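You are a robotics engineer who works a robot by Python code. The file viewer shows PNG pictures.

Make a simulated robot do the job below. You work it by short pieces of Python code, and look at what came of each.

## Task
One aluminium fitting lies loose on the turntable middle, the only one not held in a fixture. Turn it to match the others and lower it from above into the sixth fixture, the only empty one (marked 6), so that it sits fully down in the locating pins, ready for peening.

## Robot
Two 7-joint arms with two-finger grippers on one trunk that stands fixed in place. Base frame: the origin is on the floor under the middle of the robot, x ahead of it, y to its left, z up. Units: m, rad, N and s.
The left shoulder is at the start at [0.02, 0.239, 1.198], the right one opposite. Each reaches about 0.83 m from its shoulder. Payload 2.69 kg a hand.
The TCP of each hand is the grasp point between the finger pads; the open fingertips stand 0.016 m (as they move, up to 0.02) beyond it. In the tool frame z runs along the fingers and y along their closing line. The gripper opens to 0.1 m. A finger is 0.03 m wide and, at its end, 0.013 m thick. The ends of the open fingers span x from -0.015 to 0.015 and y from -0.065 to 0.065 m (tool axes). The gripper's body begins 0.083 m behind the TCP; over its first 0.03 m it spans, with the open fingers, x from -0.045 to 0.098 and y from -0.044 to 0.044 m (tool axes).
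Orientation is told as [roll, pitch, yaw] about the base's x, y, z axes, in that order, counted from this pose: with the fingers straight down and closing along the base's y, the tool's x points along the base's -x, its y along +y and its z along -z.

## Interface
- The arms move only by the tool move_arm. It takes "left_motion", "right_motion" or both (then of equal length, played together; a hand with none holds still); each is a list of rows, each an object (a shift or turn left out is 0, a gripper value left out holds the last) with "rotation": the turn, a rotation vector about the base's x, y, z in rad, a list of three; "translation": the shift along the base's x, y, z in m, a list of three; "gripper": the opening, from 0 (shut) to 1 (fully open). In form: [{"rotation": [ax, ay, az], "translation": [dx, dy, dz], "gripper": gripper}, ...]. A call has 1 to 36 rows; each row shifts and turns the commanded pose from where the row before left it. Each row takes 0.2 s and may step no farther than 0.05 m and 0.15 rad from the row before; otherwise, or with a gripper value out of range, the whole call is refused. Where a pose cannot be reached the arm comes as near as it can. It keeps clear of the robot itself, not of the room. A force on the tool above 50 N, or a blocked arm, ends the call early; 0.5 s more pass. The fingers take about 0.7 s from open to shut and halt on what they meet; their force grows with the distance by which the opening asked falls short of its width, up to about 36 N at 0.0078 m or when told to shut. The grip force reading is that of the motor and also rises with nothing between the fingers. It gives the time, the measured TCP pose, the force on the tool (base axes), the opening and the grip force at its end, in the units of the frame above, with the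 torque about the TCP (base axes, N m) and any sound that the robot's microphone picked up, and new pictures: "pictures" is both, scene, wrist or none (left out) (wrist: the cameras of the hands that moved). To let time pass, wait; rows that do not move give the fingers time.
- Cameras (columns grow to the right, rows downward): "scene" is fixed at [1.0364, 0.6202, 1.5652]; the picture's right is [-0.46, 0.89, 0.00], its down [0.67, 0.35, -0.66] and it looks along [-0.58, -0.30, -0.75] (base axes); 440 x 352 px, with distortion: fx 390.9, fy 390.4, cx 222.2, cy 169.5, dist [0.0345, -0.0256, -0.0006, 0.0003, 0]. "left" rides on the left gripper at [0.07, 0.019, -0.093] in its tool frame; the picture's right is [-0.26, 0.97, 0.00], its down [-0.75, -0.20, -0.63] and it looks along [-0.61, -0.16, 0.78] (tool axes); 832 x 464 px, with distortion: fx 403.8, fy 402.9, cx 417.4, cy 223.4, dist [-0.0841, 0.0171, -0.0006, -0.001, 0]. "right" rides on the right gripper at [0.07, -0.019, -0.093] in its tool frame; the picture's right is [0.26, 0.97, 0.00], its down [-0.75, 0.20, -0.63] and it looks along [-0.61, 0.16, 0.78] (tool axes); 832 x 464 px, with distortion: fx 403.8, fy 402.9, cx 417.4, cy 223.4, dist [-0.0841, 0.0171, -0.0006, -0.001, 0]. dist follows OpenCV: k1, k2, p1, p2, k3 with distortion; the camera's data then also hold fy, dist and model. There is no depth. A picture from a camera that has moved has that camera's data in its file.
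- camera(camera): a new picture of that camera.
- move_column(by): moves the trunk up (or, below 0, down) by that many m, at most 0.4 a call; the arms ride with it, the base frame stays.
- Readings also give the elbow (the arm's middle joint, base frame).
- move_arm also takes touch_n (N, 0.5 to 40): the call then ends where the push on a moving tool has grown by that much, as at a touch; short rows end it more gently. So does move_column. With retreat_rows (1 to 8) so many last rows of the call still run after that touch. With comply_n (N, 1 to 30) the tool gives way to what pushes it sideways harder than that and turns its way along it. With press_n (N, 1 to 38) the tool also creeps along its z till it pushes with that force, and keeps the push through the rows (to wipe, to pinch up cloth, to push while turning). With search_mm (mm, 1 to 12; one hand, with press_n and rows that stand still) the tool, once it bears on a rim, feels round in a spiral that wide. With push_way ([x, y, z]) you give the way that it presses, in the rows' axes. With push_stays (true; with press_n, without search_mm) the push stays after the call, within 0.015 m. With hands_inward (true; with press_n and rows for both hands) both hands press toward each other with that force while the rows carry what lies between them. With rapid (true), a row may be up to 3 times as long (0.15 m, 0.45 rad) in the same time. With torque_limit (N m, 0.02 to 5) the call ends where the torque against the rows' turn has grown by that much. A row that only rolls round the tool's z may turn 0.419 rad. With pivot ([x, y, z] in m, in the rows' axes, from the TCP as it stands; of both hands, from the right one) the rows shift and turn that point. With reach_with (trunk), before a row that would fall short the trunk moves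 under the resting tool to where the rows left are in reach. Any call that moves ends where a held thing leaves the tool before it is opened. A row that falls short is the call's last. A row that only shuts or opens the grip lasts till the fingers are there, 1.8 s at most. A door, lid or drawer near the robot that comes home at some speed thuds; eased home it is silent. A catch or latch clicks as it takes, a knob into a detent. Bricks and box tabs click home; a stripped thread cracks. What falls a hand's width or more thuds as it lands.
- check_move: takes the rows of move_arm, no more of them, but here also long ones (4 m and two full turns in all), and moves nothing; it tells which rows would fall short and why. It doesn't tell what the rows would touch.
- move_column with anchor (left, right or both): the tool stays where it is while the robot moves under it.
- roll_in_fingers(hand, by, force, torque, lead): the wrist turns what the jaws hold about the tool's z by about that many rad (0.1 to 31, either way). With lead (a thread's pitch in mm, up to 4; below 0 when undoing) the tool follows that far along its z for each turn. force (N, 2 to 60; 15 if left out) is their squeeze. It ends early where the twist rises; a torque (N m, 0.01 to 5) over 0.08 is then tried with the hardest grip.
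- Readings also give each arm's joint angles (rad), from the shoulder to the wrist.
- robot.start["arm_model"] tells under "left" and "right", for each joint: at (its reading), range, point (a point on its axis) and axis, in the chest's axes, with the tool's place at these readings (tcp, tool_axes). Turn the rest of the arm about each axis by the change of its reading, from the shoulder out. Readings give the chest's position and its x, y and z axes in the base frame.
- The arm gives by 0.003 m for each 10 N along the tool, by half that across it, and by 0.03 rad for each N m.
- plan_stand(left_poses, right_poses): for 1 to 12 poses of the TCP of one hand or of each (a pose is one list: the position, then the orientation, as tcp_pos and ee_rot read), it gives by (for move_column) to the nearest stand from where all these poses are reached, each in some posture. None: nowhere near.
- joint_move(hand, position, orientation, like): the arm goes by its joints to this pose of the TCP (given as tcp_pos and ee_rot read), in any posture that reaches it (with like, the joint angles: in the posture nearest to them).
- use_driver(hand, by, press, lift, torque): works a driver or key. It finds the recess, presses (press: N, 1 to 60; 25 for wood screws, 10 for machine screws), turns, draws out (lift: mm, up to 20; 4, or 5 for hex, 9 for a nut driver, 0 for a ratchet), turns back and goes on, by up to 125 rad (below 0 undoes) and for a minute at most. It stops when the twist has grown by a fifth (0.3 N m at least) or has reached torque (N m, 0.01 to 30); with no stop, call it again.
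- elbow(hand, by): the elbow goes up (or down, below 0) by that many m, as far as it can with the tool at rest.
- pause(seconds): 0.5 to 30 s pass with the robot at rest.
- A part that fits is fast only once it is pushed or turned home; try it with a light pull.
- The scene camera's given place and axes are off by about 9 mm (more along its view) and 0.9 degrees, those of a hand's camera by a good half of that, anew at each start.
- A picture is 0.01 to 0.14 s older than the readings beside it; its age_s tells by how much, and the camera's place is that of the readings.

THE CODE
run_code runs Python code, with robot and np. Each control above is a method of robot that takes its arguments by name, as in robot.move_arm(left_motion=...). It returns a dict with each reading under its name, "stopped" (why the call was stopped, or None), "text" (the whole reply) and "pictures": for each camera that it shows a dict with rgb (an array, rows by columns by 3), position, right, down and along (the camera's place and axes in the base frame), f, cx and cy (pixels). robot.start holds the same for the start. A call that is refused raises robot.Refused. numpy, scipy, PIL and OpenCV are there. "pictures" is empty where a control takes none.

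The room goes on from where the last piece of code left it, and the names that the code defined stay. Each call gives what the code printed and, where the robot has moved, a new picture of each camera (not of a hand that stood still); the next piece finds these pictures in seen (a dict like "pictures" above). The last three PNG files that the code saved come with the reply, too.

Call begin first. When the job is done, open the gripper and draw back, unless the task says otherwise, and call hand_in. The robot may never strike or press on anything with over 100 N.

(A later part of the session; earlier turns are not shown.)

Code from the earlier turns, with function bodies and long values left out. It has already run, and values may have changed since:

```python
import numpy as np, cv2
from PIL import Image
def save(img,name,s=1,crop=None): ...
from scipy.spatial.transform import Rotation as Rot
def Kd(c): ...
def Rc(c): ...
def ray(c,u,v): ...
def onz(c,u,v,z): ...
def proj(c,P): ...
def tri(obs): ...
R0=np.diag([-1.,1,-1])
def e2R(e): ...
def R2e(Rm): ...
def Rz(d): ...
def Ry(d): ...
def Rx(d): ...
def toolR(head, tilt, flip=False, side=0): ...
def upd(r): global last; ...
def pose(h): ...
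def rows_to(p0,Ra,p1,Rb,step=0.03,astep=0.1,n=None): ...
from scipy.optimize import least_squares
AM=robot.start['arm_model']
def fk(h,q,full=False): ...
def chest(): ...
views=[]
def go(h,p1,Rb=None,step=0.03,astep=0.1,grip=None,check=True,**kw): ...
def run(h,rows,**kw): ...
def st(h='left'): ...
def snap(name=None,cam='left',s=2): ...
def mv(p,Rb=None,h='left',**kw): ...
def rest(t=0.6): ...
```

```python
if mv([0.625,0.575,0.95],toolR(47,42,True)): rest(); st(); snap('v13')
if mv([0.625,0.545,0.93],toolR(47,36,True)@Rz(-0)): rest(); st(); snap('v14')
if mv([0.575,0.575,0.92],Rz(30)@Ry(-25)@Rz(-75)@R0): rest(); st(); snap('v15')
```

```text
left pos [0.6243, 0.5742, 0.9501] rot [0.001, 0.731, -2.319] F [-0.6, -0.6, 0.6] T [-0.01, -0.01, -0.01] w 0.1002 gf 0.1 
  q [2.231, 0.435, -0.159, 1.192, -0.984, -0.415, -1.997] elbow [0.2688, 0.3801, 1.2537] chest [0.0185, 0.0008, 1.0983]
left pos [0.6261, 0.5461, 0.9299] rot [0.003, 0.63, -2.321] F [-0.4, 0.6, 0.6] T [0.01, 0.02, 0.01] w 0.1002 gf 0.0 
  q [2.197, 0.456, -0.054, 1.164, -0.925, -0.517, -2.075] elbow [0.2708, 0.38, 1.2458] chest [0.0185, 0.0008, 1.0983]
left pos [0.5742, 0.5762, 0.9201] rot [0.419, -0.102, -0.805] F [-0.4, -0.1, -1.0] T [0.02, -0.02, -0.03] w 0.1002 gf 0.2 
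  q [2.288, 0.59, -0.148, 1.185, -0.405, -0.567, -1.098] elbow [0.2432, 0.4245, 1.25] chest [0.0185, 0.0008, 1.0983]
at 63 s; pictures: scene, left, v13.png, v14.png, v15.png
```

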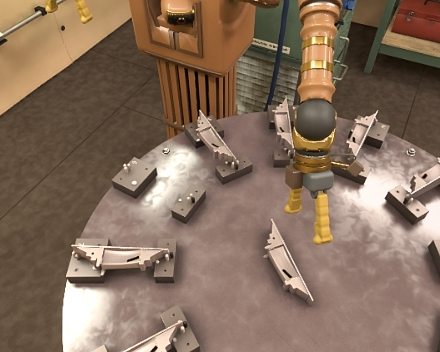

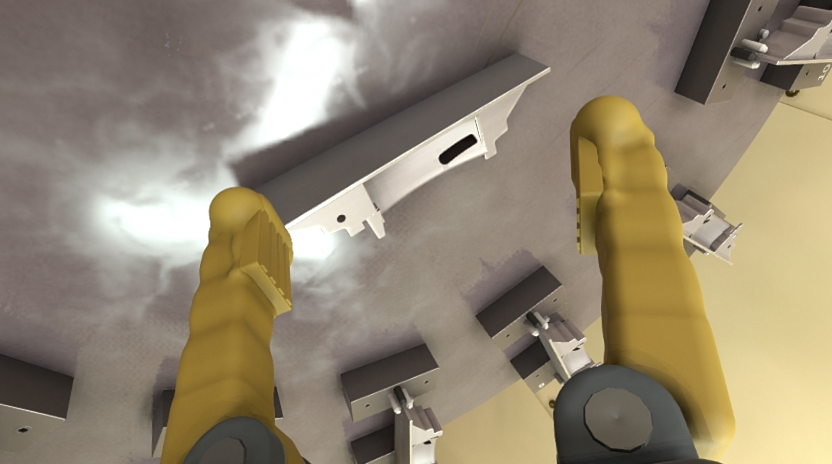

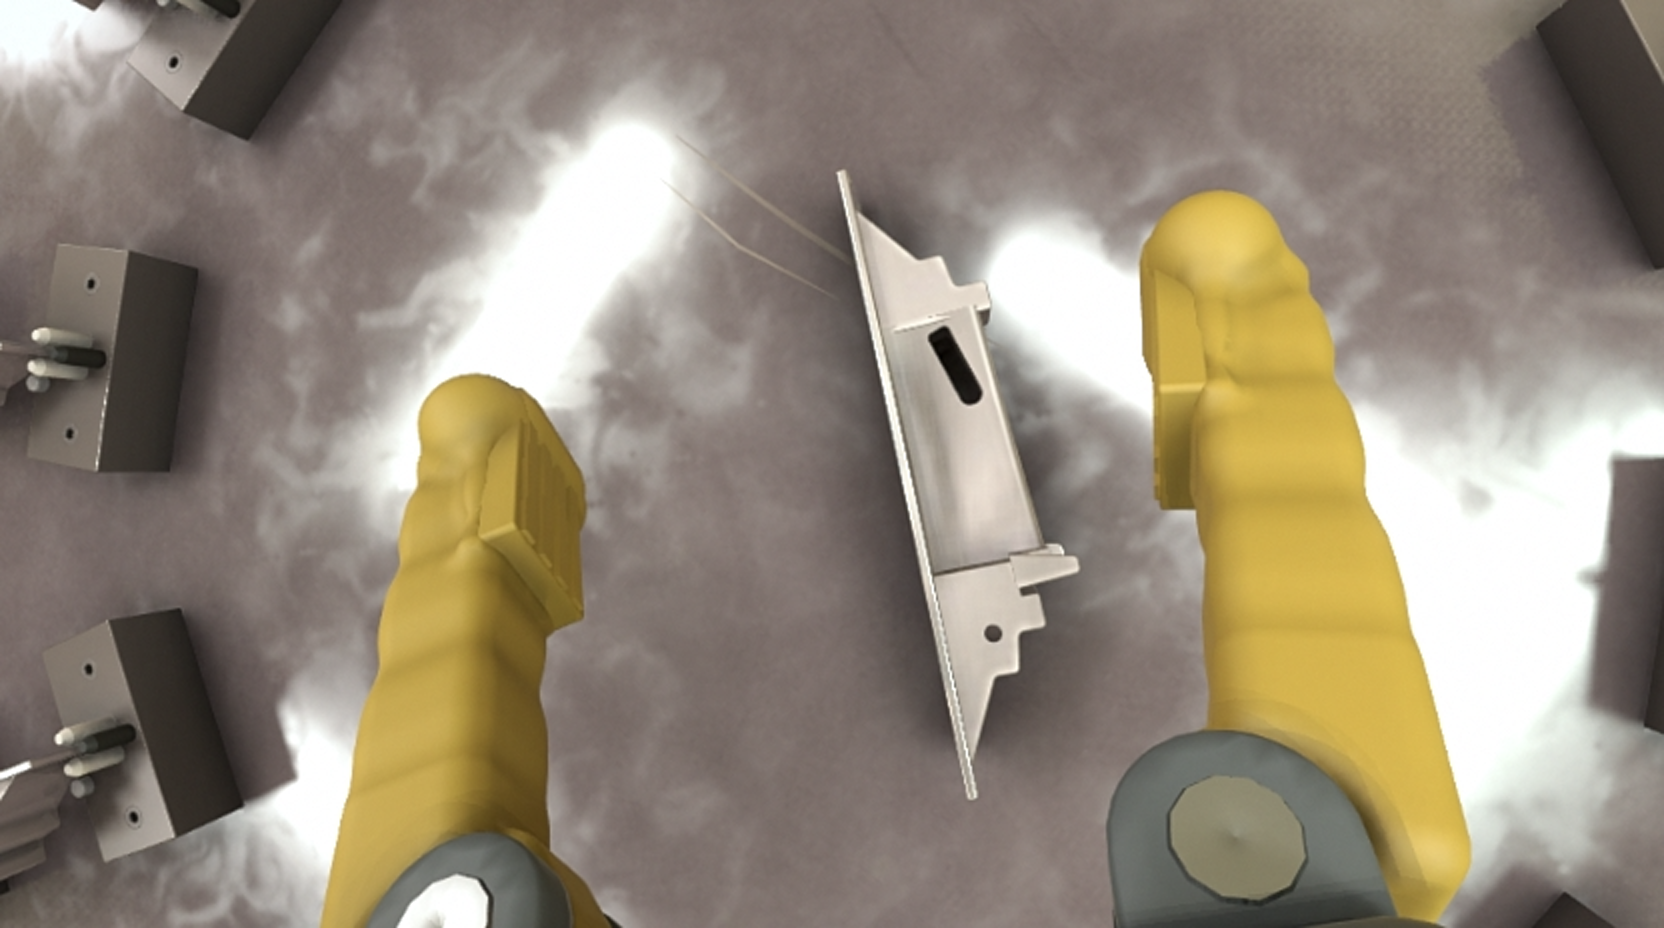

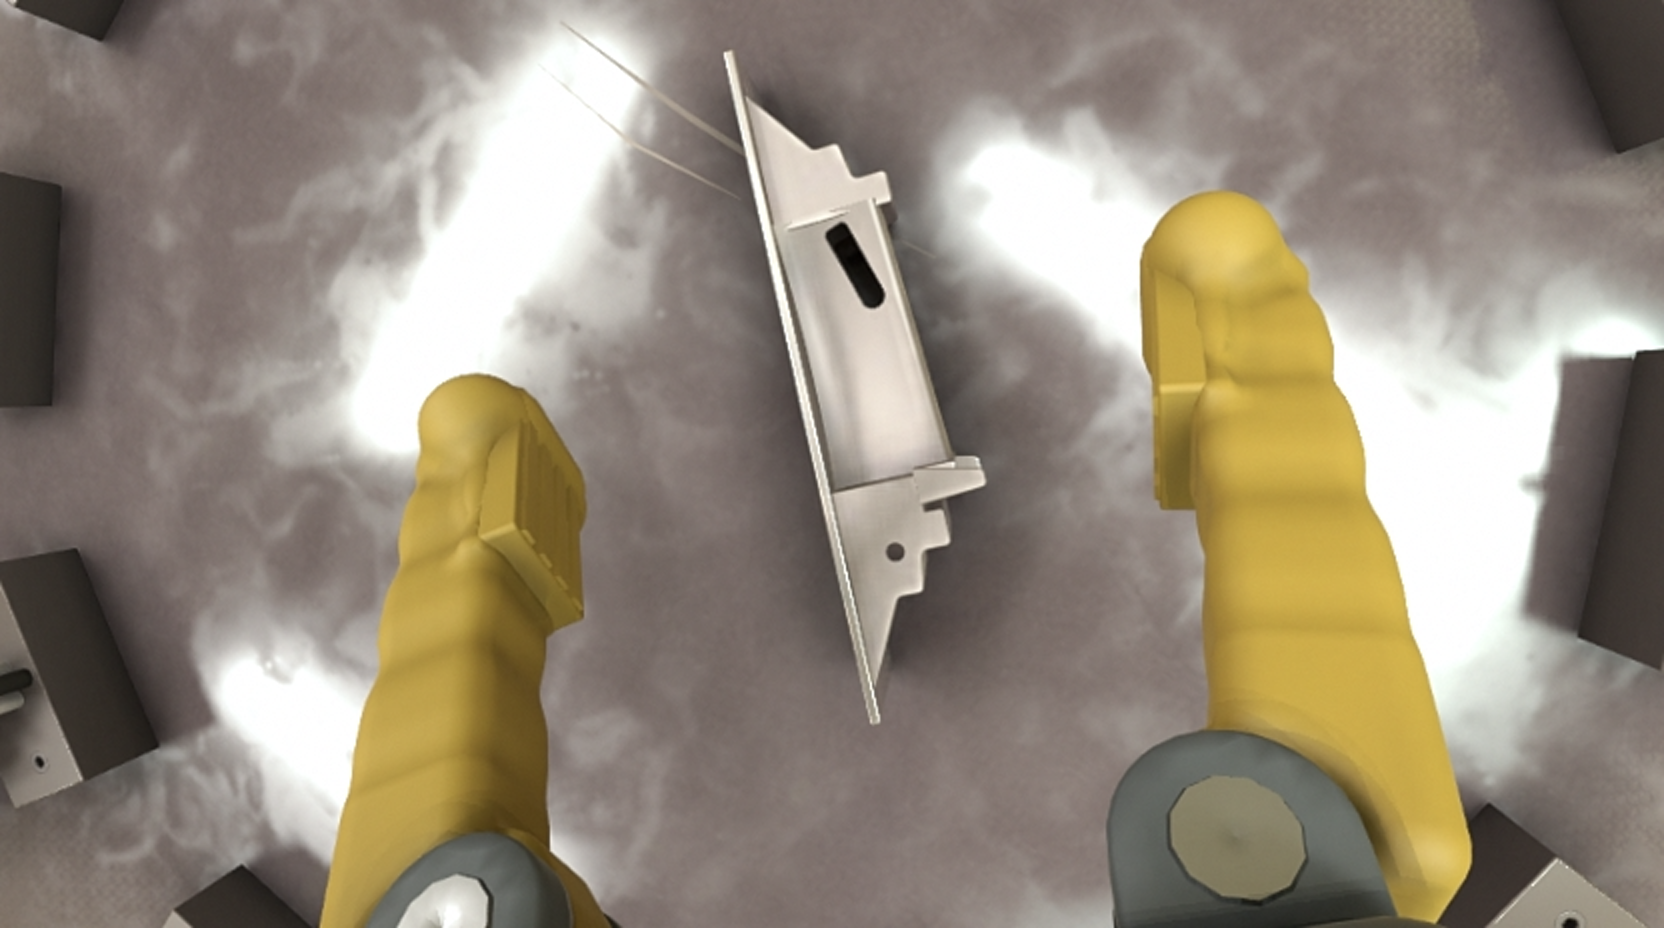

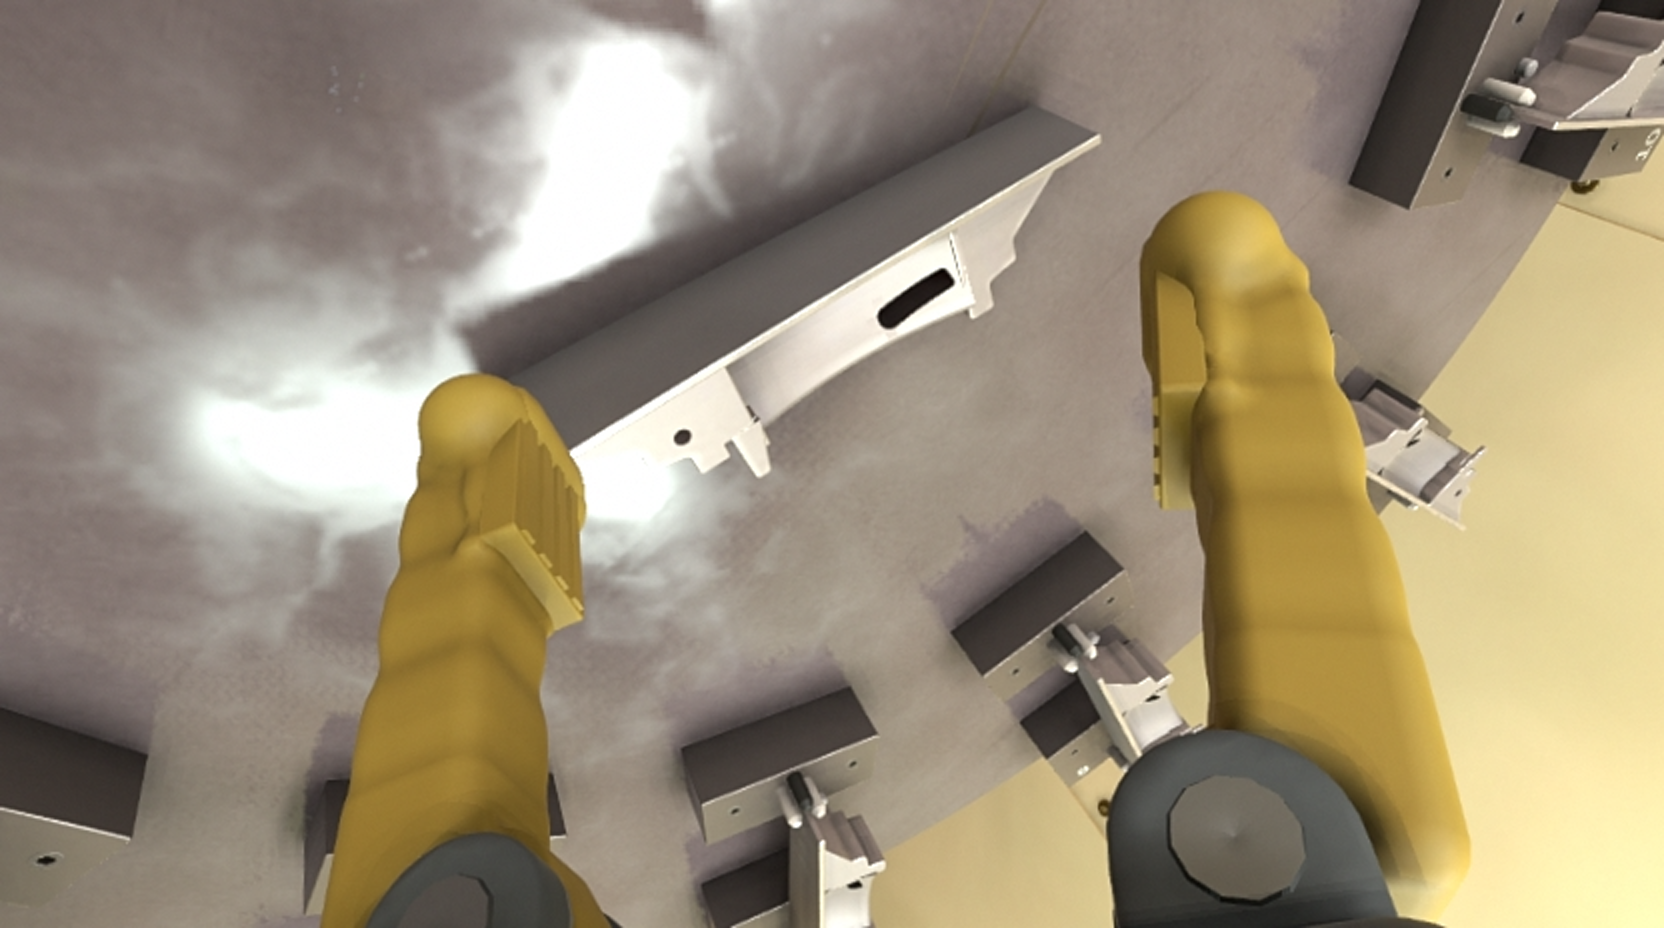

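```python
V={v['name']:v for v in views if v.get('name')}
O={
'v0':dict(sA=(594,186),sB=(508,361),sC=(1137,203),sD=(1085,383),p1=(458,286),p2=(469,323),p3=(435,303),p5=(1128,347),p7=(1045,339),p8=(630,361),c1=(388,119),c2=(653,124),c3=(677,402),c5=(1070,146),c6=(1210,153),c8=(1010,412)),
'v1':dict(sA=(771,130),sB=(637,355),sC=(1405,171),p1=(602,236),p2=(607,288),p3=(570,260),p4=(1421,292),p5=(1403,340),p6=(1444,318),p8=(786,355),c1=(540,41),c2=(853,50),c3=(832,414),c4=(577,400),c5=(1333,96),c6=(1493,111)),
'v2':dict(sA=(334,138),sB=(265,353),sC=(956,158),sD=(928,395),p1=(171,241),p2=(187,289),p3=(150,264),p4=(960,281),p5=(954,329),p6=(995,307),p7=(866,330),p8=(387,351),c1=(116,59),c2=(390,64),c4=(223,395),c6=(1037,96),c7=(984,440),c8=(844,431)),
'v3':dict(sA=(870,19),sB=(579,31),sC=(1110,437),sD=(945,510),p4=(1057,506),p5=(1022,521),p6=(1050,527),p7=(970,463),p8=(696,164),c2=(971,43),c3=(674,234),c8=(882,485),FsD=(1407,363),Flow=(1561,437),Fp5=(1517,398),Fp6=(1519,419)),
'v4':dict(sA=(712,340),sB=(795,503),sD=(1205,69),p1=(698,480),p2=(730,497),p3=(701,503),p7=(1111,78),p8=(854,426),c1=(587,421),c2=(697,266),c3=(922,427),c4=(799,553),c7=(1283,50),c8=(1174,164)),
'v5':dict(sA=(820,546),sB=(1020,610),sC=(684,53),p1=(909,661),p2=(947,655),p3=(933,679),p4=(754,12),p7=(852,79),p8=(986,506),c1=(808,689),c2=(756,505),c3=(1040,451),c4=(1072,649),c8=(971,68),FsD=(361,58),FsB=(311,595),Fhole=(177,533),Ftall=(124,645),Fp5=(233,17)),
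'v6':dict(sA=(870,666),sB=(1053,715),sC=(740,242),sD=(962,187),p1=(955,770),p2=(990,765),p3=(977,783),p4=(817,224),p5=(864,211),p6=(832,183),p7=(908,272),p8=(1026,636),c2=(811,633),c3=(1076,588),c4=(1098,744),c6=(671,194),c7=(999,110),c8=(1025,258),FsC=(208,183),FsD=(409,239),Fhole=(271,694),Ftall=(226,786),Flow=(222,208),Fp5=(281,214),Fp6=(262,178)),
'v7':dict(sA=(1515,363),FsA=(844,621),FsB=(1025,681),FsC=(730,193),FsD=(924,145),Fhole=(969,646),Ftall=(947,790),Flow=(805,143),Fp4=(791,165),Fp5=(838,153),Fp6=(806,127)),
'v8':dict(sA=(784,607),sB=(787,685),sC=(1111,484),p8=(852,665),p7=(1101,566),FsA=(572,82),FsC=(1159,76),FsD=(1105,279),Fhole=(596,320),Ftall=(390,283),Fp4=(1167,192)),
'v9':dict(sA=(1097,648),sD=(1473,359),p4=(1414,339),p5=(1446,352),p6=(1448,317),p7=(1401,397),FsA=(561,298),FsD=(1075,110),Fhole=(643,445),Fp5=(1039,29)),
'v10':dict(sC=(151,376),sD=(288,497),Lhole=(882,327),Ltall=(753,235),Ltb=(760,135)),
'v11':dict(Lhole=(759,433),Ltall=(801,304),Llow=(835,694),Ltb=(805,226)),
'v12':dict(sD=(1584,656),p4=(1523,778),p5=(1557,747),p6=(1518,745),p7=(1591,742),Lhole=(923,283),Ltall=(905,460),FsD=(205,766)),
'v13':dict(Lhole=(993,633),Ltall=(972,798),Llow=(841,171)),
'v14':dict(Lhole=(895,552),Ltall=(875,722),Llow=(728,52)),
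'v15':dict(Lhole=(682,437),Llow=(1099,138)),
}
def px(U): return (np.array(U,float)+0.5)/2-0.5
def orth(M):
    u,s,vt=np.linalg.svd(M); return u@vt
def corr(c,x,dv=None):
    Rm=orth(Rc(c)); p=np.array(c['position'])+Rm@x[:3]; Rm=Rm@Rot.from_rotvec(x[3:6]).as_matrix()
    if dv is not None:
        p=p+dv[:3]; Rm=Rot.from_rotvec(dv[3:]).as_matrix()@Rm
    d=dict(c); d['position']=p; d['right'],d['down'],d['along']=Rm.T; return d
def BA(O,sp=0.0003,sr=0.001,verbose=True):
    vn=list(O); names=sorted({k for o in O.values() for k in o}); names=[n for n in names if sum(n in o for o in O.values())>=2]
    X0=np.array([tri([(V[v],*px(O[v][n])) for v in vn if n in O[v]])[0] for n in names])
    idx={n:i for i,n in enumerate(names)}
    def res(x,det=False):
        X=x[6+6*len(vn):].reshape(-1,3); out=[];D={}
        for j,v in enumerate(vn):
            dv=x[6+6*j:12+6*j]; c=corr(V[v],x[:6],dv); ns=[n for n in O[v] if n in idx]
            e=proj(c,X[[idx[n] for n in ns]])-px([O[v][n] for n in ns]); D[v]=dict(zip(ns,e))
            out+=[e.ravel()/0.4,dv[:3]/sp,dv[3:]/sr]
        out+=[x[:3]/0.005,x[3:6]/0.01]
        return D if det else np.concatenate(out)
    s=least_squares(res,np.concatenate([np.zeros(6+6*len(vn)),X0.ravel()]),x_scale=1e-3,loss='soft_l1',f_scale=2)
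    x=s.x; D=res(x,True)
    cov=np.linalg.inv(s.jac.T@s.jac)
    if verbose:
        print('cam corr',x[:6],'sd',np.sqrt(np.diag(cov))[:6])
        for j,v in enumerate(vn):
            e=np.array(list(D[v].values())); print(v,'rms %.2f'%np.sqrt((e**2).mean()),(x[6+6*j:12+6*j]*1000).round(2),{n:q.round(1) for n,q in D[v].items() if np.abs(q).max()>1})
    return x[:6],{n:x[6+6*len(vn):].reshape(-1,3)[i] for n,i in idx.items()},{v:corr(V[v],x[:6],x[6+6*j:12+6*j]) for j,v in enumerate(vn)}
xc,X,VC=BA(O)
for n in X: print(n,X[n])
```

```text
cam corr [-0.0006  0.0005 -0.0073 -0.0075  0.0052  0.0078] sd [0.0002 0.0005 0.0006 0.0011 0.0008 0.0009]
v0 rms 0.20 [-0.06 -0.   -0.25 -0.23  0.48  0.63] {}
v1 rms 0.40 [-0.05 -0.21 -0.66 -0.85  0.26  0.13] {'c2': array([-0.4,  1.9])}
v2 rms 0.28 [-0.33 -0.01  0.25 -0.2   0.55 -0.11] {}
v3 rms 0.33 [-0.2   0.54  0.11  0.65 -0.13  0.73] {}
v4 rms 0.33 [ 0.38  0.15 -0.27  0.85 -0.83 -0.78] {}
v5 rms 0.29 [ 0.55 -0.03 -0.24 -0.35 -2.23 -0.93] {'p4': array([-0.1, -1.2])}
v6 rms 0.36 [ 0.78  0.1   1.14 -0.29 -0.69 -0.28] {'Fp5': array([0.2, 1.8])}
v7 rms 0.51 [-0.18  0.42 -0.03  0.5  -0.16 -0.25] {'Ftall': array([-0. , -1.1]), 'Fp5': array([-1.9, -0. ])}
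v8 rms 0.22 [-0.78 -0.25  0.   -0.3   2.03  0.36] {}
v9 rms 0.32 [-0.05 -0.15 -0.04  0.1   0.06 -0.81] {}
v10 rms 0.23 [ 0.4  -0.16  0.18 -0.9  -1.11  0.79] {}
v11 rms 0.17 [ 0.13  0.03  0.06 -0.01 -0.11  0.19] {}
v12 rms 122.27 [-0.2   0.03  0.14 -0.02  2.57  0.25] {'p7': array([-1.2,  0.3]), 'FsD': array([480.5,  91.3])}
v13 rms 0.14 [-0.13  0.24 -0.06  0.57  0.3  -0.43] {}
v14 rms 0.15 [ 0.2  -0.32  0.04 -0.64 -0.45  0.44] {}
v15 rms 0.20 [-0.27 -0.22  0.01 -0.33  0.39 -0.6 ] {}
Fhole [0.3798 0.2282 0.8714]
Flow [0.4458 0.3584 0.8615]
Fp4 [0.4384 0.3592 0.8483]
Fp5 [0.4491 0.3527 0.8476]
Fp6 [0.4485 0.3633 0.8464]
FsA [0.3411 0.2463 0.8302]
FsB [0.3704 0.1865 0.83  ]
FsC [0.4186 0.3698 0.8298]
FsD [0.4689 0.3375 0.8293]
Ftall [0.3439 0.1997 0.8762]
Lhole [0.5973 0.5222 0.8395]
Llow [0.6845 0.64   0.83  ]
Ltall [0.5567 0.5001 0.8446]
Ltb [0.5571 0.5009 0.7966]
c1 [0.5336 0.1131 0.8298]
c2 [0.5368 0.1811 0.8295]
c3 [0.6243 0.1768 0.8299]
c4 [0.6212 0.1086 0.8301]
c5 [0.5429 0.2883 0.8285]
c6 [0.5442 0.3262 0.829 ]
c7 [0.6309 0.3219 0.8303]
c8 [0.6293 0.284  0.8299]
p1 [0.5722 0.1273 0.8479]
p2 [0.5838 0.127  0.8479]
p3 [0.5777 0.1191 0.8474]
p4 [0.5812 0.3099 0.8474]
p5 [0.5929 0.3095 0.8474]
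p6 [0.5874 0.3182 0.8469]
p7 [0.5989 0.2895 0.8341]
p8 [0.6055 0.1653 0.8341]
sA [0.5527 0.1633 0.8302]
sB [0.6079 0.1265 0.8303]
sC [0.5579 0.3092 0.8299]
sD [0.6178 0.3063 0.83  ]
at 63 s; pictures: none, as the robot has not moved
```

```python
del O['v12']['FsD']; del O['v1']['c2']; del O['v7']['Fp5']; del O['v6']['Fp5']
xc,X,VC=BA(O)
def frame(tall,low,z0):
    ex=(low-tall).copy(); ex[2]=0; Ln=np.linalg.norm(ex); ex/=Ln
    o=(low+tall)/2; o[2]=z0
    return o,np.stack([ex,np.cross([0,0,1],ex),[0,0,1]],1),Ln
oL,RL,Ln=frame(X['Ltall'],X['Llow'],0.798); print('loose',oL,np.degrees(np.arctan2(RL[1,0],RL[0,0])),Ln,RL.T@(X['Lhole']-oL),RL.T@(X['Ltall']-oL),RL.T@(X['Llow']-oL),RL.T@(X['Ltb']-oL))
oF,RF,Ln=frame(X['Ftall'],X['Flow'],0.830); print('five',oF,np.degrees(np.arctan2(RF[1,0],RF[0,0])),Ln)
for n in X:
    if n[0]=='F': print(n,RF.T@(X[n]-oF))
o6,R6,_=frame((X['p1']+X['p2'])/2,(X['p4']+X['p5'])/2,0.830); print('six',o6,np.degrees(np.arctan2(R6[1,0],R6[0,0])))
for n in X:
    if n[0] in 'psc': print(n,R6.T@(X[n]-o6))
def rect(c,o,ea,eb,ar,br,res=0.00015,grid=0.01,lab=''):
    a=np.arange(ar[0],ar[1],res); b=np.arange(br[1],br[0],-res)
    A,B=np.meshgrid(a,b); P=o+A[...,None]*ea+B[...,None]*eb
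    K,d=Kd(c); q=(P-c['position'])@Rc(c); x=q[...,0]/q[...,2]; y=q[...,1]/q[...,2]; r2=x*x+y*y
    k=1+d[0]*r2+d[1]*r2*r2; xd=x*k+2*d[2]*x*y+d[3]*(r2+2*x*x); yd=y*k+d[2]*(r2+2*y*y)+2*d[3]*x*y
    im=cv2.remap(c['rgb'],(K[0,0]*xd+K[0,2]).astype('f4'),(K[1,1]*yd+K[1,2]).astype('f4'),cv2.INTER_CUBIC)
    if grid:
        for ga in np.arange(np.ceil(ar[0]/grid),ar[1]/grid):
            for gb in np.arange(np.ceil(br[0]/grid),br[1]/grid):
                u=int(round((ga*grid-ar[0])/res)); v=int(round((br[1]-gb*grid)/res))
                cv2.drawMarker(im,(u,v),(255,0,0) if ga==0 or gb==0 else (0,160,255),cv2.MARKER_CROSS,7,1)
    if lab: cv2.putText(im,lab,(5,20),0,0.7,(0,255,0),2)
    return im
a=rect(VC['v13'],oL+[0,0,0.03],RL[:,0],RL[:,1],(-0.11,0.11),(-0.06,0.015),lab='v13 z=30')
b=rect(VC['v7'],oF+[0,0,0.03],RF[:,0],RF[:,1],(-0.11,0.11),(-0.06,0.015),lab='v7 z=30')
Image.fromarray(np.vstack([a,b])).save('top.png')
a=rect(VC['v5'],oF-0.034*RF[:,1],RF[:,0],RF[:,2],(-0.11,0.11),(-0.02,0.06),lab='v5 y=-34')
b=rect(VC['v7'],oF-0.0*RF[:,1]+0.03*RF[:,2],RF[:,0],RF[:,1],(-0.11,0.11),(-0.06,0.02),lab='v7')
b=rect(VC['v8'],oF+0.0015*RF[:,1],RF[:,0],RF[:,2],(-0.11,0.11),(-0.02,0.06),lab='v8 y=1.5')
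Image.fromarray(np.vstack([a,b])).save('side.png')
save(V['v5']['rgb'],'crop.png',4,(20,0,230,340))
```

```text
cam corr [-0.0006  0.0007 -0.0071 -0.0058  0.0052  0.0081] sd [0.0002 0.0005 0.0006 0.0011 0.0008 0.0009]
v0 rms 0.20 [-0.09  0.   -0.25 -0.16  0.51  0.59] {}
v1 rms 0.22 [-0.12 -0.13 -0.66 -1.03  0.41  0.06] {}
v2 rms 0.28 [-0.36  0.    0.22 -0.11  0.52 -0.01] {}
v3 rms 0.31 [-0.17  0.45  0.2   1.18  0.21  0.6 ] {}
v4 rms 0.33 [ 0.33  0.14 -0.28  0.68 -0.7  -0.56] {}
v5 rms 0.27 [ 0.49 -0.07 -0.21 -0.34 -1.82 -0.53] {'p4': array([-0. , -1.3])}
v6 rms 0.22 [ 0.72  0.18  1.3  -0.35 -0.41  0.04] {}
v7 rms 0.31 [-0.13  0.3  -0.09  0.51  0.04 -0.32] {}
v8 rms 0.19 [-0.58 -0.3   0.01 -0.27  1.72  0.1 ] {}
v9 rms 0.32 [-0.02 -0.23 -0.14 -0.16  0.17 -0.17] {}
v10 rms 0.24 [ 0.36 -0.08  0.26 -1.01 -1.15  0.7 ] {}
v11 rms 0.18 [ 0.2  -0.    0.12  0.06 -0.38  0.08] {}
v12 rms 0.40 [-0.35  0.09  0.14  0.07  1.01 -0.81] {'p4': array([ 1., -0.])}
v13 rms 0.13 [-0.08  0.22 -0.06  0.53  0.19 -0.39] {}
v14 rms 0.15 [ 0.26 -0.32  0.01 -0.66 -0.59  0.39] {}
v15 rms 0.16 [-0.28 -0.19 -0.03 -0.29  0.52 -0.5 ] {}
loose [0.6209 0.5702 0.798 ] 47.56033638075877 0.18963572272125717 [-0.0511 -0.015   0.0411] [-0.0948  0.      0.0462] [0.0948 0.     0.0314] [-0.094   0.0003 -0.0019]
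five [0.395  0.2791 0.83  ] 57.293530710841125 0.18834282193301743
Fhole [-0.0508 -0.0148  0.0413]
Flow [0.0942 0.     0.0317]
Fp4 [0.0909 0.0066 0.0184]
Fp5 [ 0.091  -0.0056  0.0177]
Fp6 [0.0998 0.0004 0.0165]
FsA [-0.0565  0.0275  0.0002]
FsB [-0.0909 -0.0294 -0.0001]
FsC [0.0892 0.0291 0.    ]
FsD [ 0.089  -0.0308 -0.0002]
Ftall [-0.0942  0.      0.0461]
six [0.5825 0.2185 0.83  ] 87.1452501540247
c1 [-0.1076  0.0437 -0.0005]
c2 [-0.0396  0.0437 -0.0008]
c3 [-0.0395 -0.0438 -0.0004]
c4 [-0.1078 -0.044  -0.0003]
c5 [ 0.0678  0.0431 -0.0015]
c6 [ 0.1058  0.0436 -0.0012]
c7 [ 0.1058 -0.0432 -0.    ]
c8 [ 0.0678 -0.0434 -0.0005]
p1 [-0.0915  0.0058  0.0176]
p2 [-0.0913 -0.0058  0.0176]
p3 [-0.0994 -0.0001  0.017 ]
p4 [0.0913 0.0059 0.0171]
p5 [ 0.0915 -0.0059  0.0171]
p6 [0.0999 0.0001 0.0165]
p7 [ 0.0718 -0.0128  0.0038]
p8 [-0.0519 -0.0255  0.0038]
sA [-0.0565  0.0271 -0.    ]
sB [-0.0906 -0.0299 -0.0001]
sC [ 0.0894  0.0291 -0.0003]
sD [ 0.0895 -0.0309 -0.0003]
at 63 s; pictures: top.png, side.png, crop.png
```

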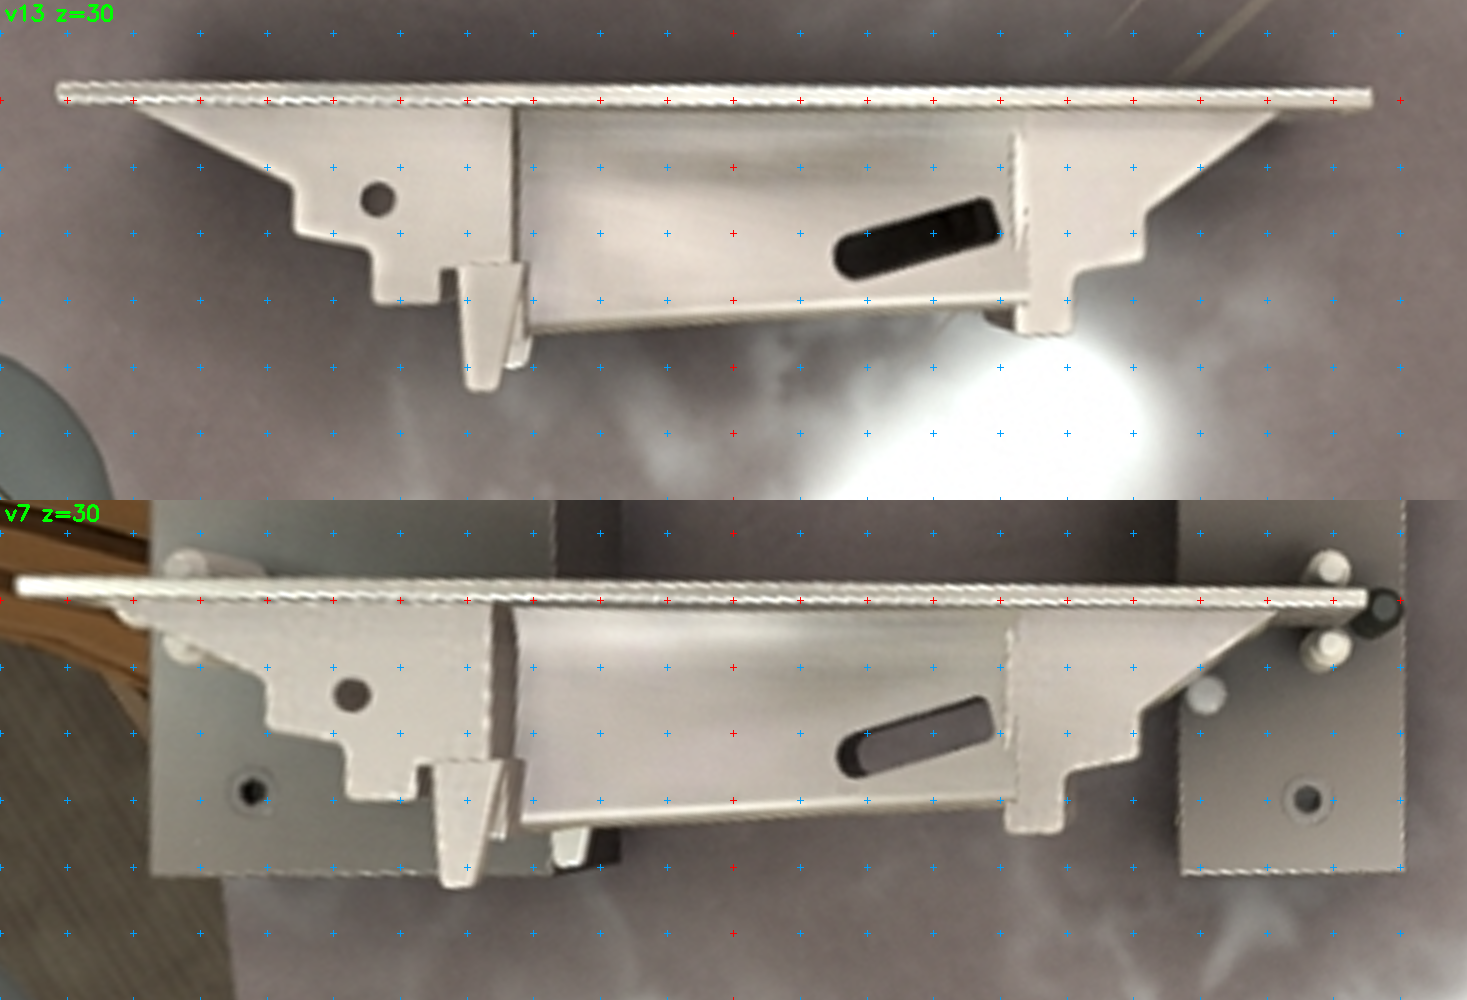

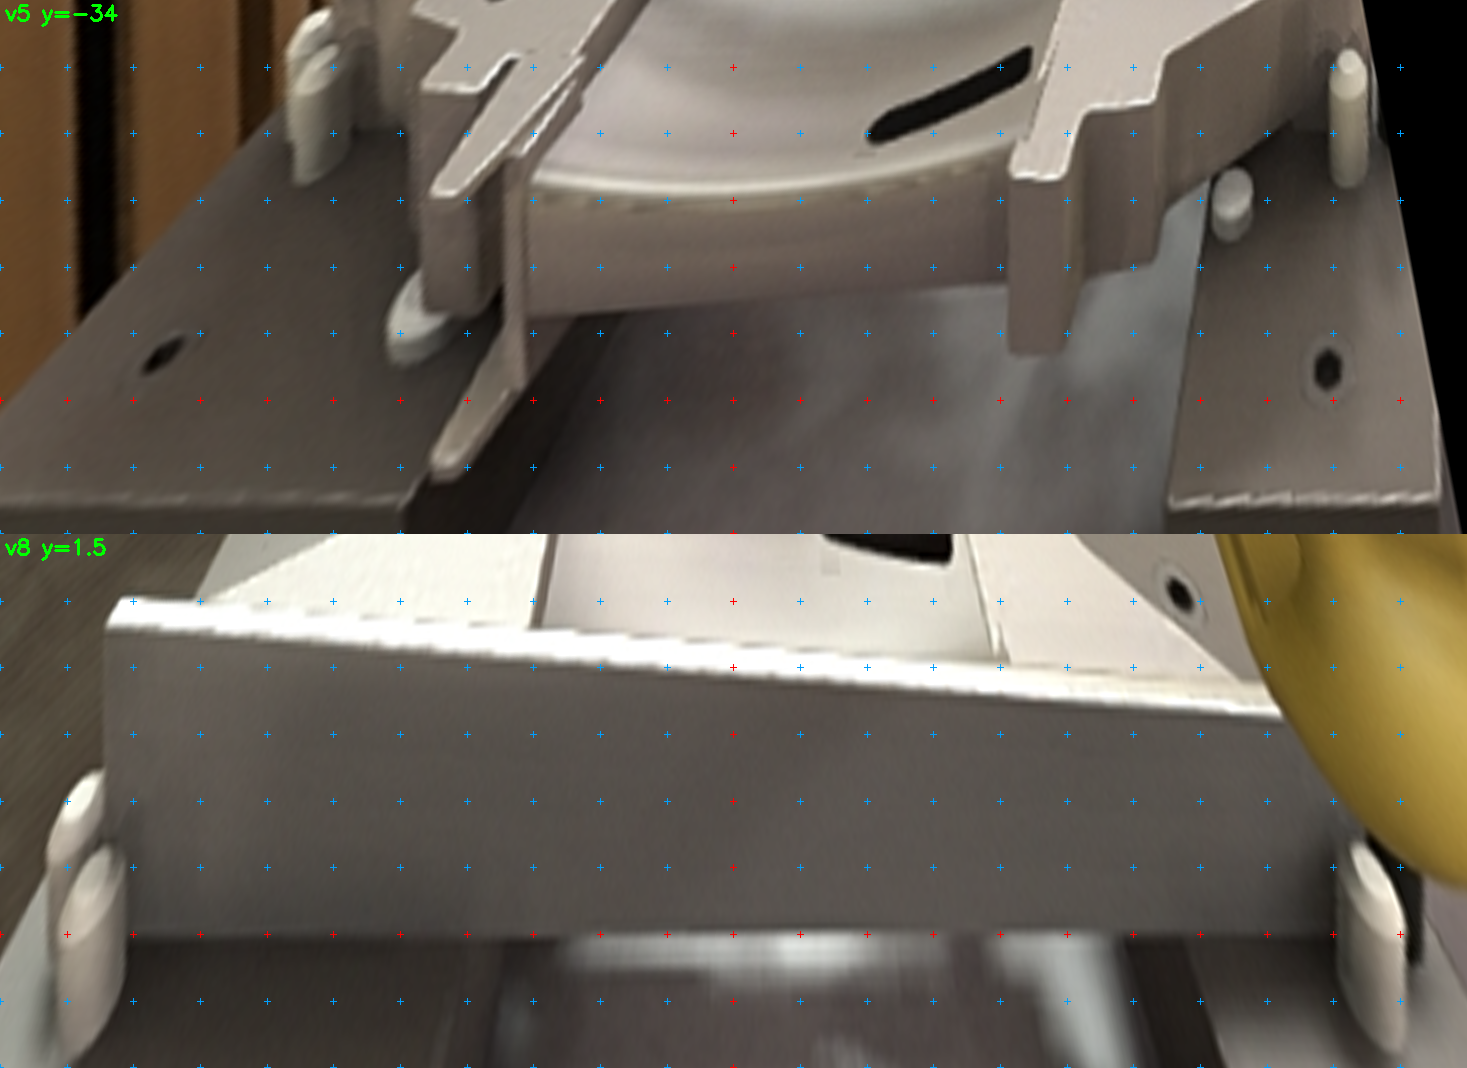

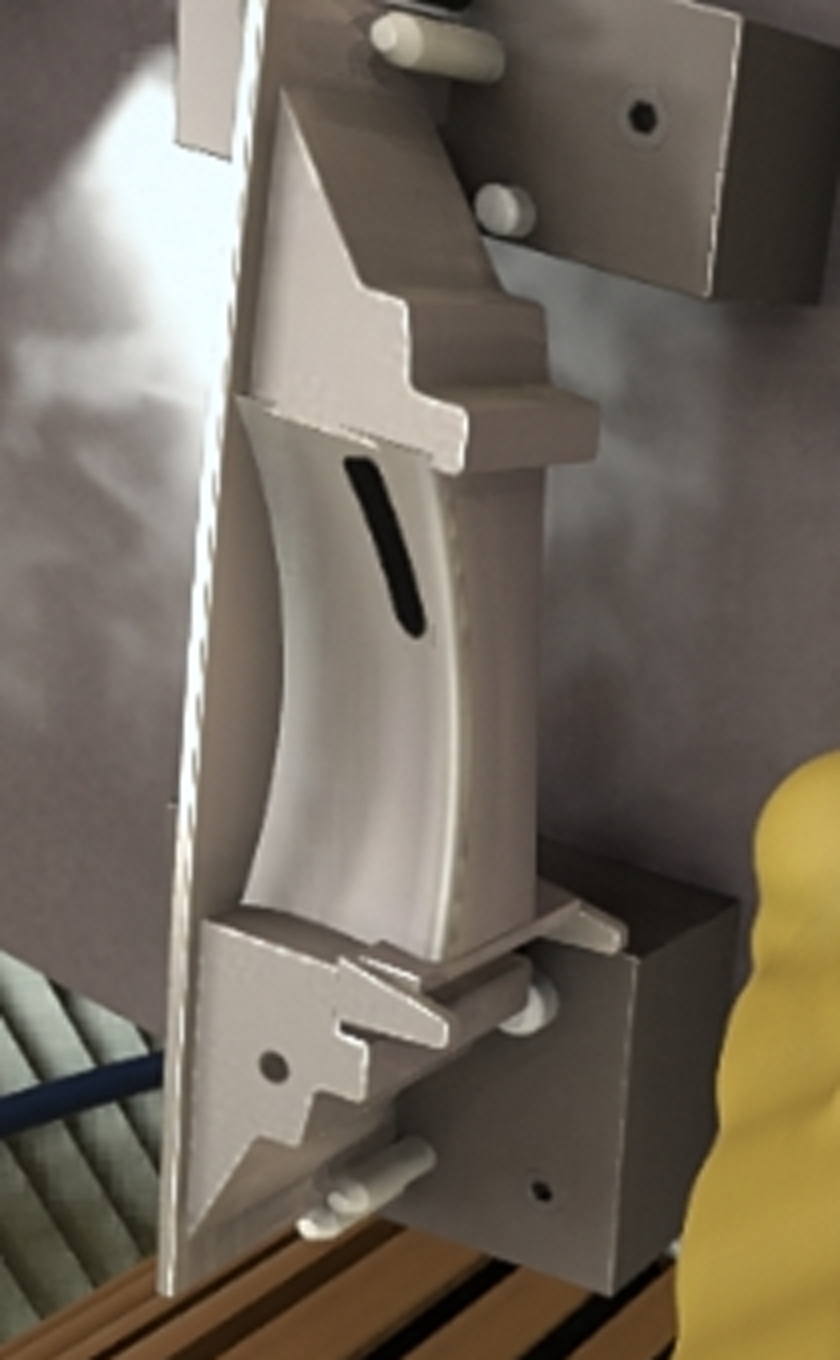

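```python
hL=np.degrees(np.arctan2(RL[1,0],RL[0,0])); h6=np.degrees(np.arctan2(R6[1,0],R6[0,0]))
g=np.array([0.004,-0.0155,0.027])
pk=oL+RL@g; pl=o6+R6@g; print(pk,pl)
for tilt in (15,20,24,28,32,36):
    A=[pk.tolist()+R2e(toolR(hL,tilt,True)).tolist(),(pk+[0,0,0.09]).tolist()+R2e(toolR(hL,tilt,True)).tolist()]
    B=[pl.tolist()+R2e(toolR(h6,tilt,True)).tolist(),(pl+[0,0,0.06]).tolist()+R2e(toolR(h6,tilt,True)).tolist()]
    print(tilt,[robot.plan_stand(left_poses=p).get('by') for p in (A,B,A+B)])
st(); st('right')
```

```text
[0.6351 0.5627 0.825 ] [0.5982 0.2217 0.857 ]
15 [None, 0.0, None]
20 [None, 0.0, None]
24 [None, 0.0, None]
28 [None, 0.0, None]
32 [None, 0.0, None]
36 [-0.1, None, None]
left pos [0.5742, 0.5762, 0.9201] rot [0.419, -0.102, -0.805] F [-0.4, -0.1, -1.0] T [0.02, -0.02, -0.03] w 0.1002 gf 0.2 
  q [2.288, 0.59, -0.148, 1.185, -0.405, -0.567, -1.098] elbow [0.2432, 0.4245, 1.25] chest [0.0185, 0.0008, 1.0983]
right pos [0.3268, -0.2006, 1.0508] rot [-0.001, 0.001, 0.001] F [0.5, 0.1, 0.0] T [0.0, 0.02, 0.0] w 0.1001 gf 0.0 
  q [2.292, 0.906, 1.335, 2.211, 2.107, 1.59, -1.885] elbow [0.1916, -0.4714, 1.2401] chest [0.0185, 0.0008, 1.0983]
at 63 s; pictures: scene
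```

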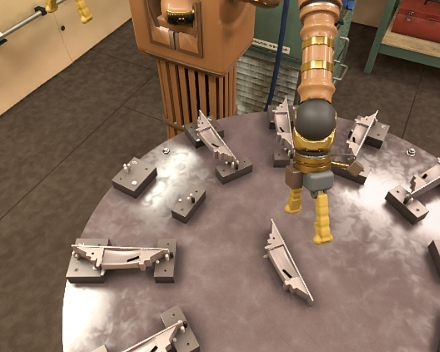

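```python
data=[([2.339,-0.152,-0.15,1.414,0.265,-0.932,0.108],[0.5483,0.2263,0.939],[0.0186,-0.001,1.1011]),
([2.044,-0.159,-0.141,0.916,0.262,-1.295,0.232],[0.585,0.1806,0.9095],[0.0188,-0.001,1.1011]),
([2.203,-0.089,0.147,1.157,-0.49,-1.127,-1.208],[0.5857,0.2293,0.9376],[0.0188,0.0005,1.0958]),
([2.759,0.005,0.009,2.183,-0.897,-0.483,-1.333],[0.4205,0.3098,0.9597],[0.0183,0.0008,1.0983]),
([2.197,0.456,-0.054,1.164,-0.925,-0.517,-2.075],[0.6261,0.5461,0.9299],[0.0185,0.0008,1.0983])]
Rt=Rot.from_rotvec([0,0.0171,0]).as_matrix()
def fkw(q,cz,h='left'):
    p,Rm=fk(h,q); cpos=np.array([0.0171*cz,0,cz]); return Rt@(cpos+Rt@p),Rt@Rt@Rm
for q,p,c in data: print(fkw(q,c[2])[0]-p)
lo,hi=np.array(AM['left']['range']).T
def ik(p,Rm,cz,q0,w=0.002):
    def f(q):
        a,b=fkw(q,cz); return np.r_[(a-p)*10,Rot.from_matrix(b@Rm.T).as_rotvec(),w*(q-q0)]
    s=least_squares(f,np.clip(q0,lo+1e-3,hi-1e-3),bounds=(lo,hi)); return s.x,np.linalg.norm(f(s.x)[:3])/10
for cz in (1.05,1.0):
  for tilt in (20,24,28,32):
    for nm,p,hd,q0 in(('pick',pk,hL,data[4][0]),('pickup',pk+[0,0,.09],hL,data[4][0]),('place',pl,h6,data[2][0]),('placeup',pl+[0,0,.05],h6,data[2][0])):
        q,e=ik(p,toolR(hd,tilt,True),cz,np.array(q0)); print(cz,tilt,nm,q.round(2),round(e,4))
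```

```text
[-0.0024 -0.0005  0.0001]
[-0.0025 -0.0001  0.0013]
[-0.002   0.      0.0004]
[-0.0017 -0.0002  0.0015]
[-0.0018  0.0005  0.0004]
1.05 20 pick [ 1.77  0.54  0.31  0.47 -0.6  -0.99 -2.59] 0.0
1.05 20 pickup [ 1.91  0.52  0.28  0.42 -0.6  -1.16 -2.63] 0.0
1.05 20 place [ 2.09 -0.09  0.15  1.05 -0.49 -1.11 -1.22] 0.0
1.05 20 placeup [ 2.17 -0.08  0.17  1.03 -0.48 -1.2  -1.26] 0.0
1.05 24 pick [ 1.87  0.55  0.24  0.67 -0.69 -0.84 -2.47] 0.0
1.05 24 pickup [ 2.03  0.54  0.22  0.66 -0.68 -0.99 -2.52] 0.0
1.05 24 place [ 2.08 -0.13  0.12  1.04 -0.51 -1.13 -1.19] 0.0
1.05 24 placeup [ 2.16 -0.12  0.14  1.03 -0.5  -1.22 -1.24] 0.0
1.05 28 pick [ 1.93  0.55  0.17  0.81 -0.76 -0.71 -2.36] 0.0
1.05 28 pickup [ 2.1   0.54  0.16  0.81 -0.75 -0.87 -2.42] 0.0
1.05 28 place [ 2.07 -0.18  0.1   1.02 -0.54 -1.16 -1.16] 0.0
1.05 28 placeup [ 2.15 -0.17  0.11  1.01 -0.52 -1.24 -1.21] 0.0
1.05 32 pick [ 1.98  0.52  0.09  0.91 -0.84 -0.6  -2.23] 0.0
1.05 32 pickup [ 2.15  0.53  0.09  0.92 -0.81 -0.75 -2.32] 0.0
1.05 32 place [ 2.05 -0.21  0.07  1.01 -0.56 -1.18 -1.14] 0.0
1.05 32 placeup [ 2.13 -0.2   0.09  1.   -0.55 -1.26 -1.19] 0.0
1.0 20 pick [ 1.85  0.53  0.29  0.44 -0.6  -1.08 -2.61] 0.0
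1.0 20 pickup [ 1.88  0.47  0.22  0.19 -0.49 -1.31 -2.72] 0.0008
1.0 20 place [ 2.16 -0.08  0.17  1.02 -0.48 -1.21 -1.27] 0.0
1.0 20 placeup [ 2.22 -0.08  0.18  0.97 -0.46 -1.32 -1.31] 0.0
1.0 24 pick [ 1.96  0.55  0.23  0.67 -0.68 -0.92 -2.5 ] 0.0
1.0 24 pickup [ 2.05  0.52  0.23  0.53 -0.65 -1.12 -2.59] 0.0
1.0 24 place [ 2.15 -0.12  0.14  1.01 -0.5  -1.22 -1.24] 0.0
1.0 24 placeup [ 2.22 -0.12  0.16  0.96 -0.49 -1.33 -1.29] 0.0
1.0 28 pick [ 2.02  0.54  0.17  0.81 -0.76 -0.8  -2.39] 0.0
1.0 28 pickup [ 2.14  0.53  0.17  0.72 -0.72 -0.98 -2.48] 0.0
1.0 28 place [ 2.14 -0.16  0.11  1.   -0.52 -1.24 -1.22] 0.0
1.0 28 placeup [ 2.21 -0.16  0.13  0.96 -0.51 -1.34 -1.27] 0.0
1.0 32 pick [ 2.07  0.53  0.1   0.92 -0.82 -0.68 -2.28] 0.0
1.0 32 pickup [ 2.21  0.52  0.11  0.86 -0.79 -0.86 -2.39] 0.0
1.0 32 place [ 2.13 -0.2   0.09  0.99 -0.55 -1.26 -1.19] 0.0
1.0 32 placeup [ 2.19 -0.19  0.1   0.95 -0.54 -1.35 -1.25] 0.0
at 63 s; pictures: none, as the robot has not moved
```

```python
TILT=30
Rpk=toolR(hL,TILT,True)
g=np.array([0.004,-0.0155,0.027]); pk=oL+RL@g
mv([0.60,0.55,0.98],Rpk); st()
r=upd(robot.move_column(by=-0.06)); st()
rows=rows_to(*pose('left'),pk+[0,0,0.06],Rpk)
for q in rows: q['gripper']=0.72
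print(robot.check_move(left_motion=rows+[{'translation':[0,0,-0.06]}])['text'])
run('left',rows); rest(); st(); c=snap('v16')
def draw(c,Ps,col=(255,0,0),s=2,img=None):
    im=cv2.resize(c['rgb'],None,fx=s,fy=s,interpolation=cv2.INTER_CUBIC) if img is None else img
    for u in proj(c,np.array(Ps)):
        cv2.drawMarker(im,tuple(int(round(a)) for a in (u+0.5)*s-0.5),col,cv2.MARKER_CROSS,9,1)
    return im
Image.fromarray(draw(corr(c,xc),[X['Lhole'],X['Ltall'],X['Llow'],pk])).save('v16.png')
```

```text
left pos [0.6004, 0.5502, 0.9811] rot [0.001, 0.52, -2.309] F [0.6, 0.6, 1.1] T [-0.04, 0.02, 0.0] w 0.1002 gf 0.0 
  q [2.337, 0.539, 0.012, 1.168, -0.855, -0.73, -2.248] elbow [0.2412, 0.4042, 1.2683] chest [0.0184, 0.0008, 1.0983]
left pos [0.6004, 0.5492, 0.9211] rot [0.002, 0.521, -2.312] F [-1.0, 0.4, 0.3] T [0.01, 0.0, -0.02] w 0.1002 gf 0.0 
  q [2.339, 0.539, 0.014, 1.166, -0.855, -0.73, -2.25] elbow [0.2386, 0.4047, 1.2051] chest [0.0188, 0.0002, 1.0383]
every row is in reach
left pos [0.6359, 0.5639, 0.8833] rot [-0.005, 0.514, -2.312] F [-0.6, -0.2, 0.5] T [0.0, -0.03, -0.02] w 0.0721 gf 0.1 
  q [2.101, 0.541, 0.124, 0.885, -0.789, -0.778, -2.354] elbow [0.275, 0.4017, 1.1559] chest [0.0189, 0.0001, 1.0386]
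at 70 s; pictures: scene, right, left, v16.png
```

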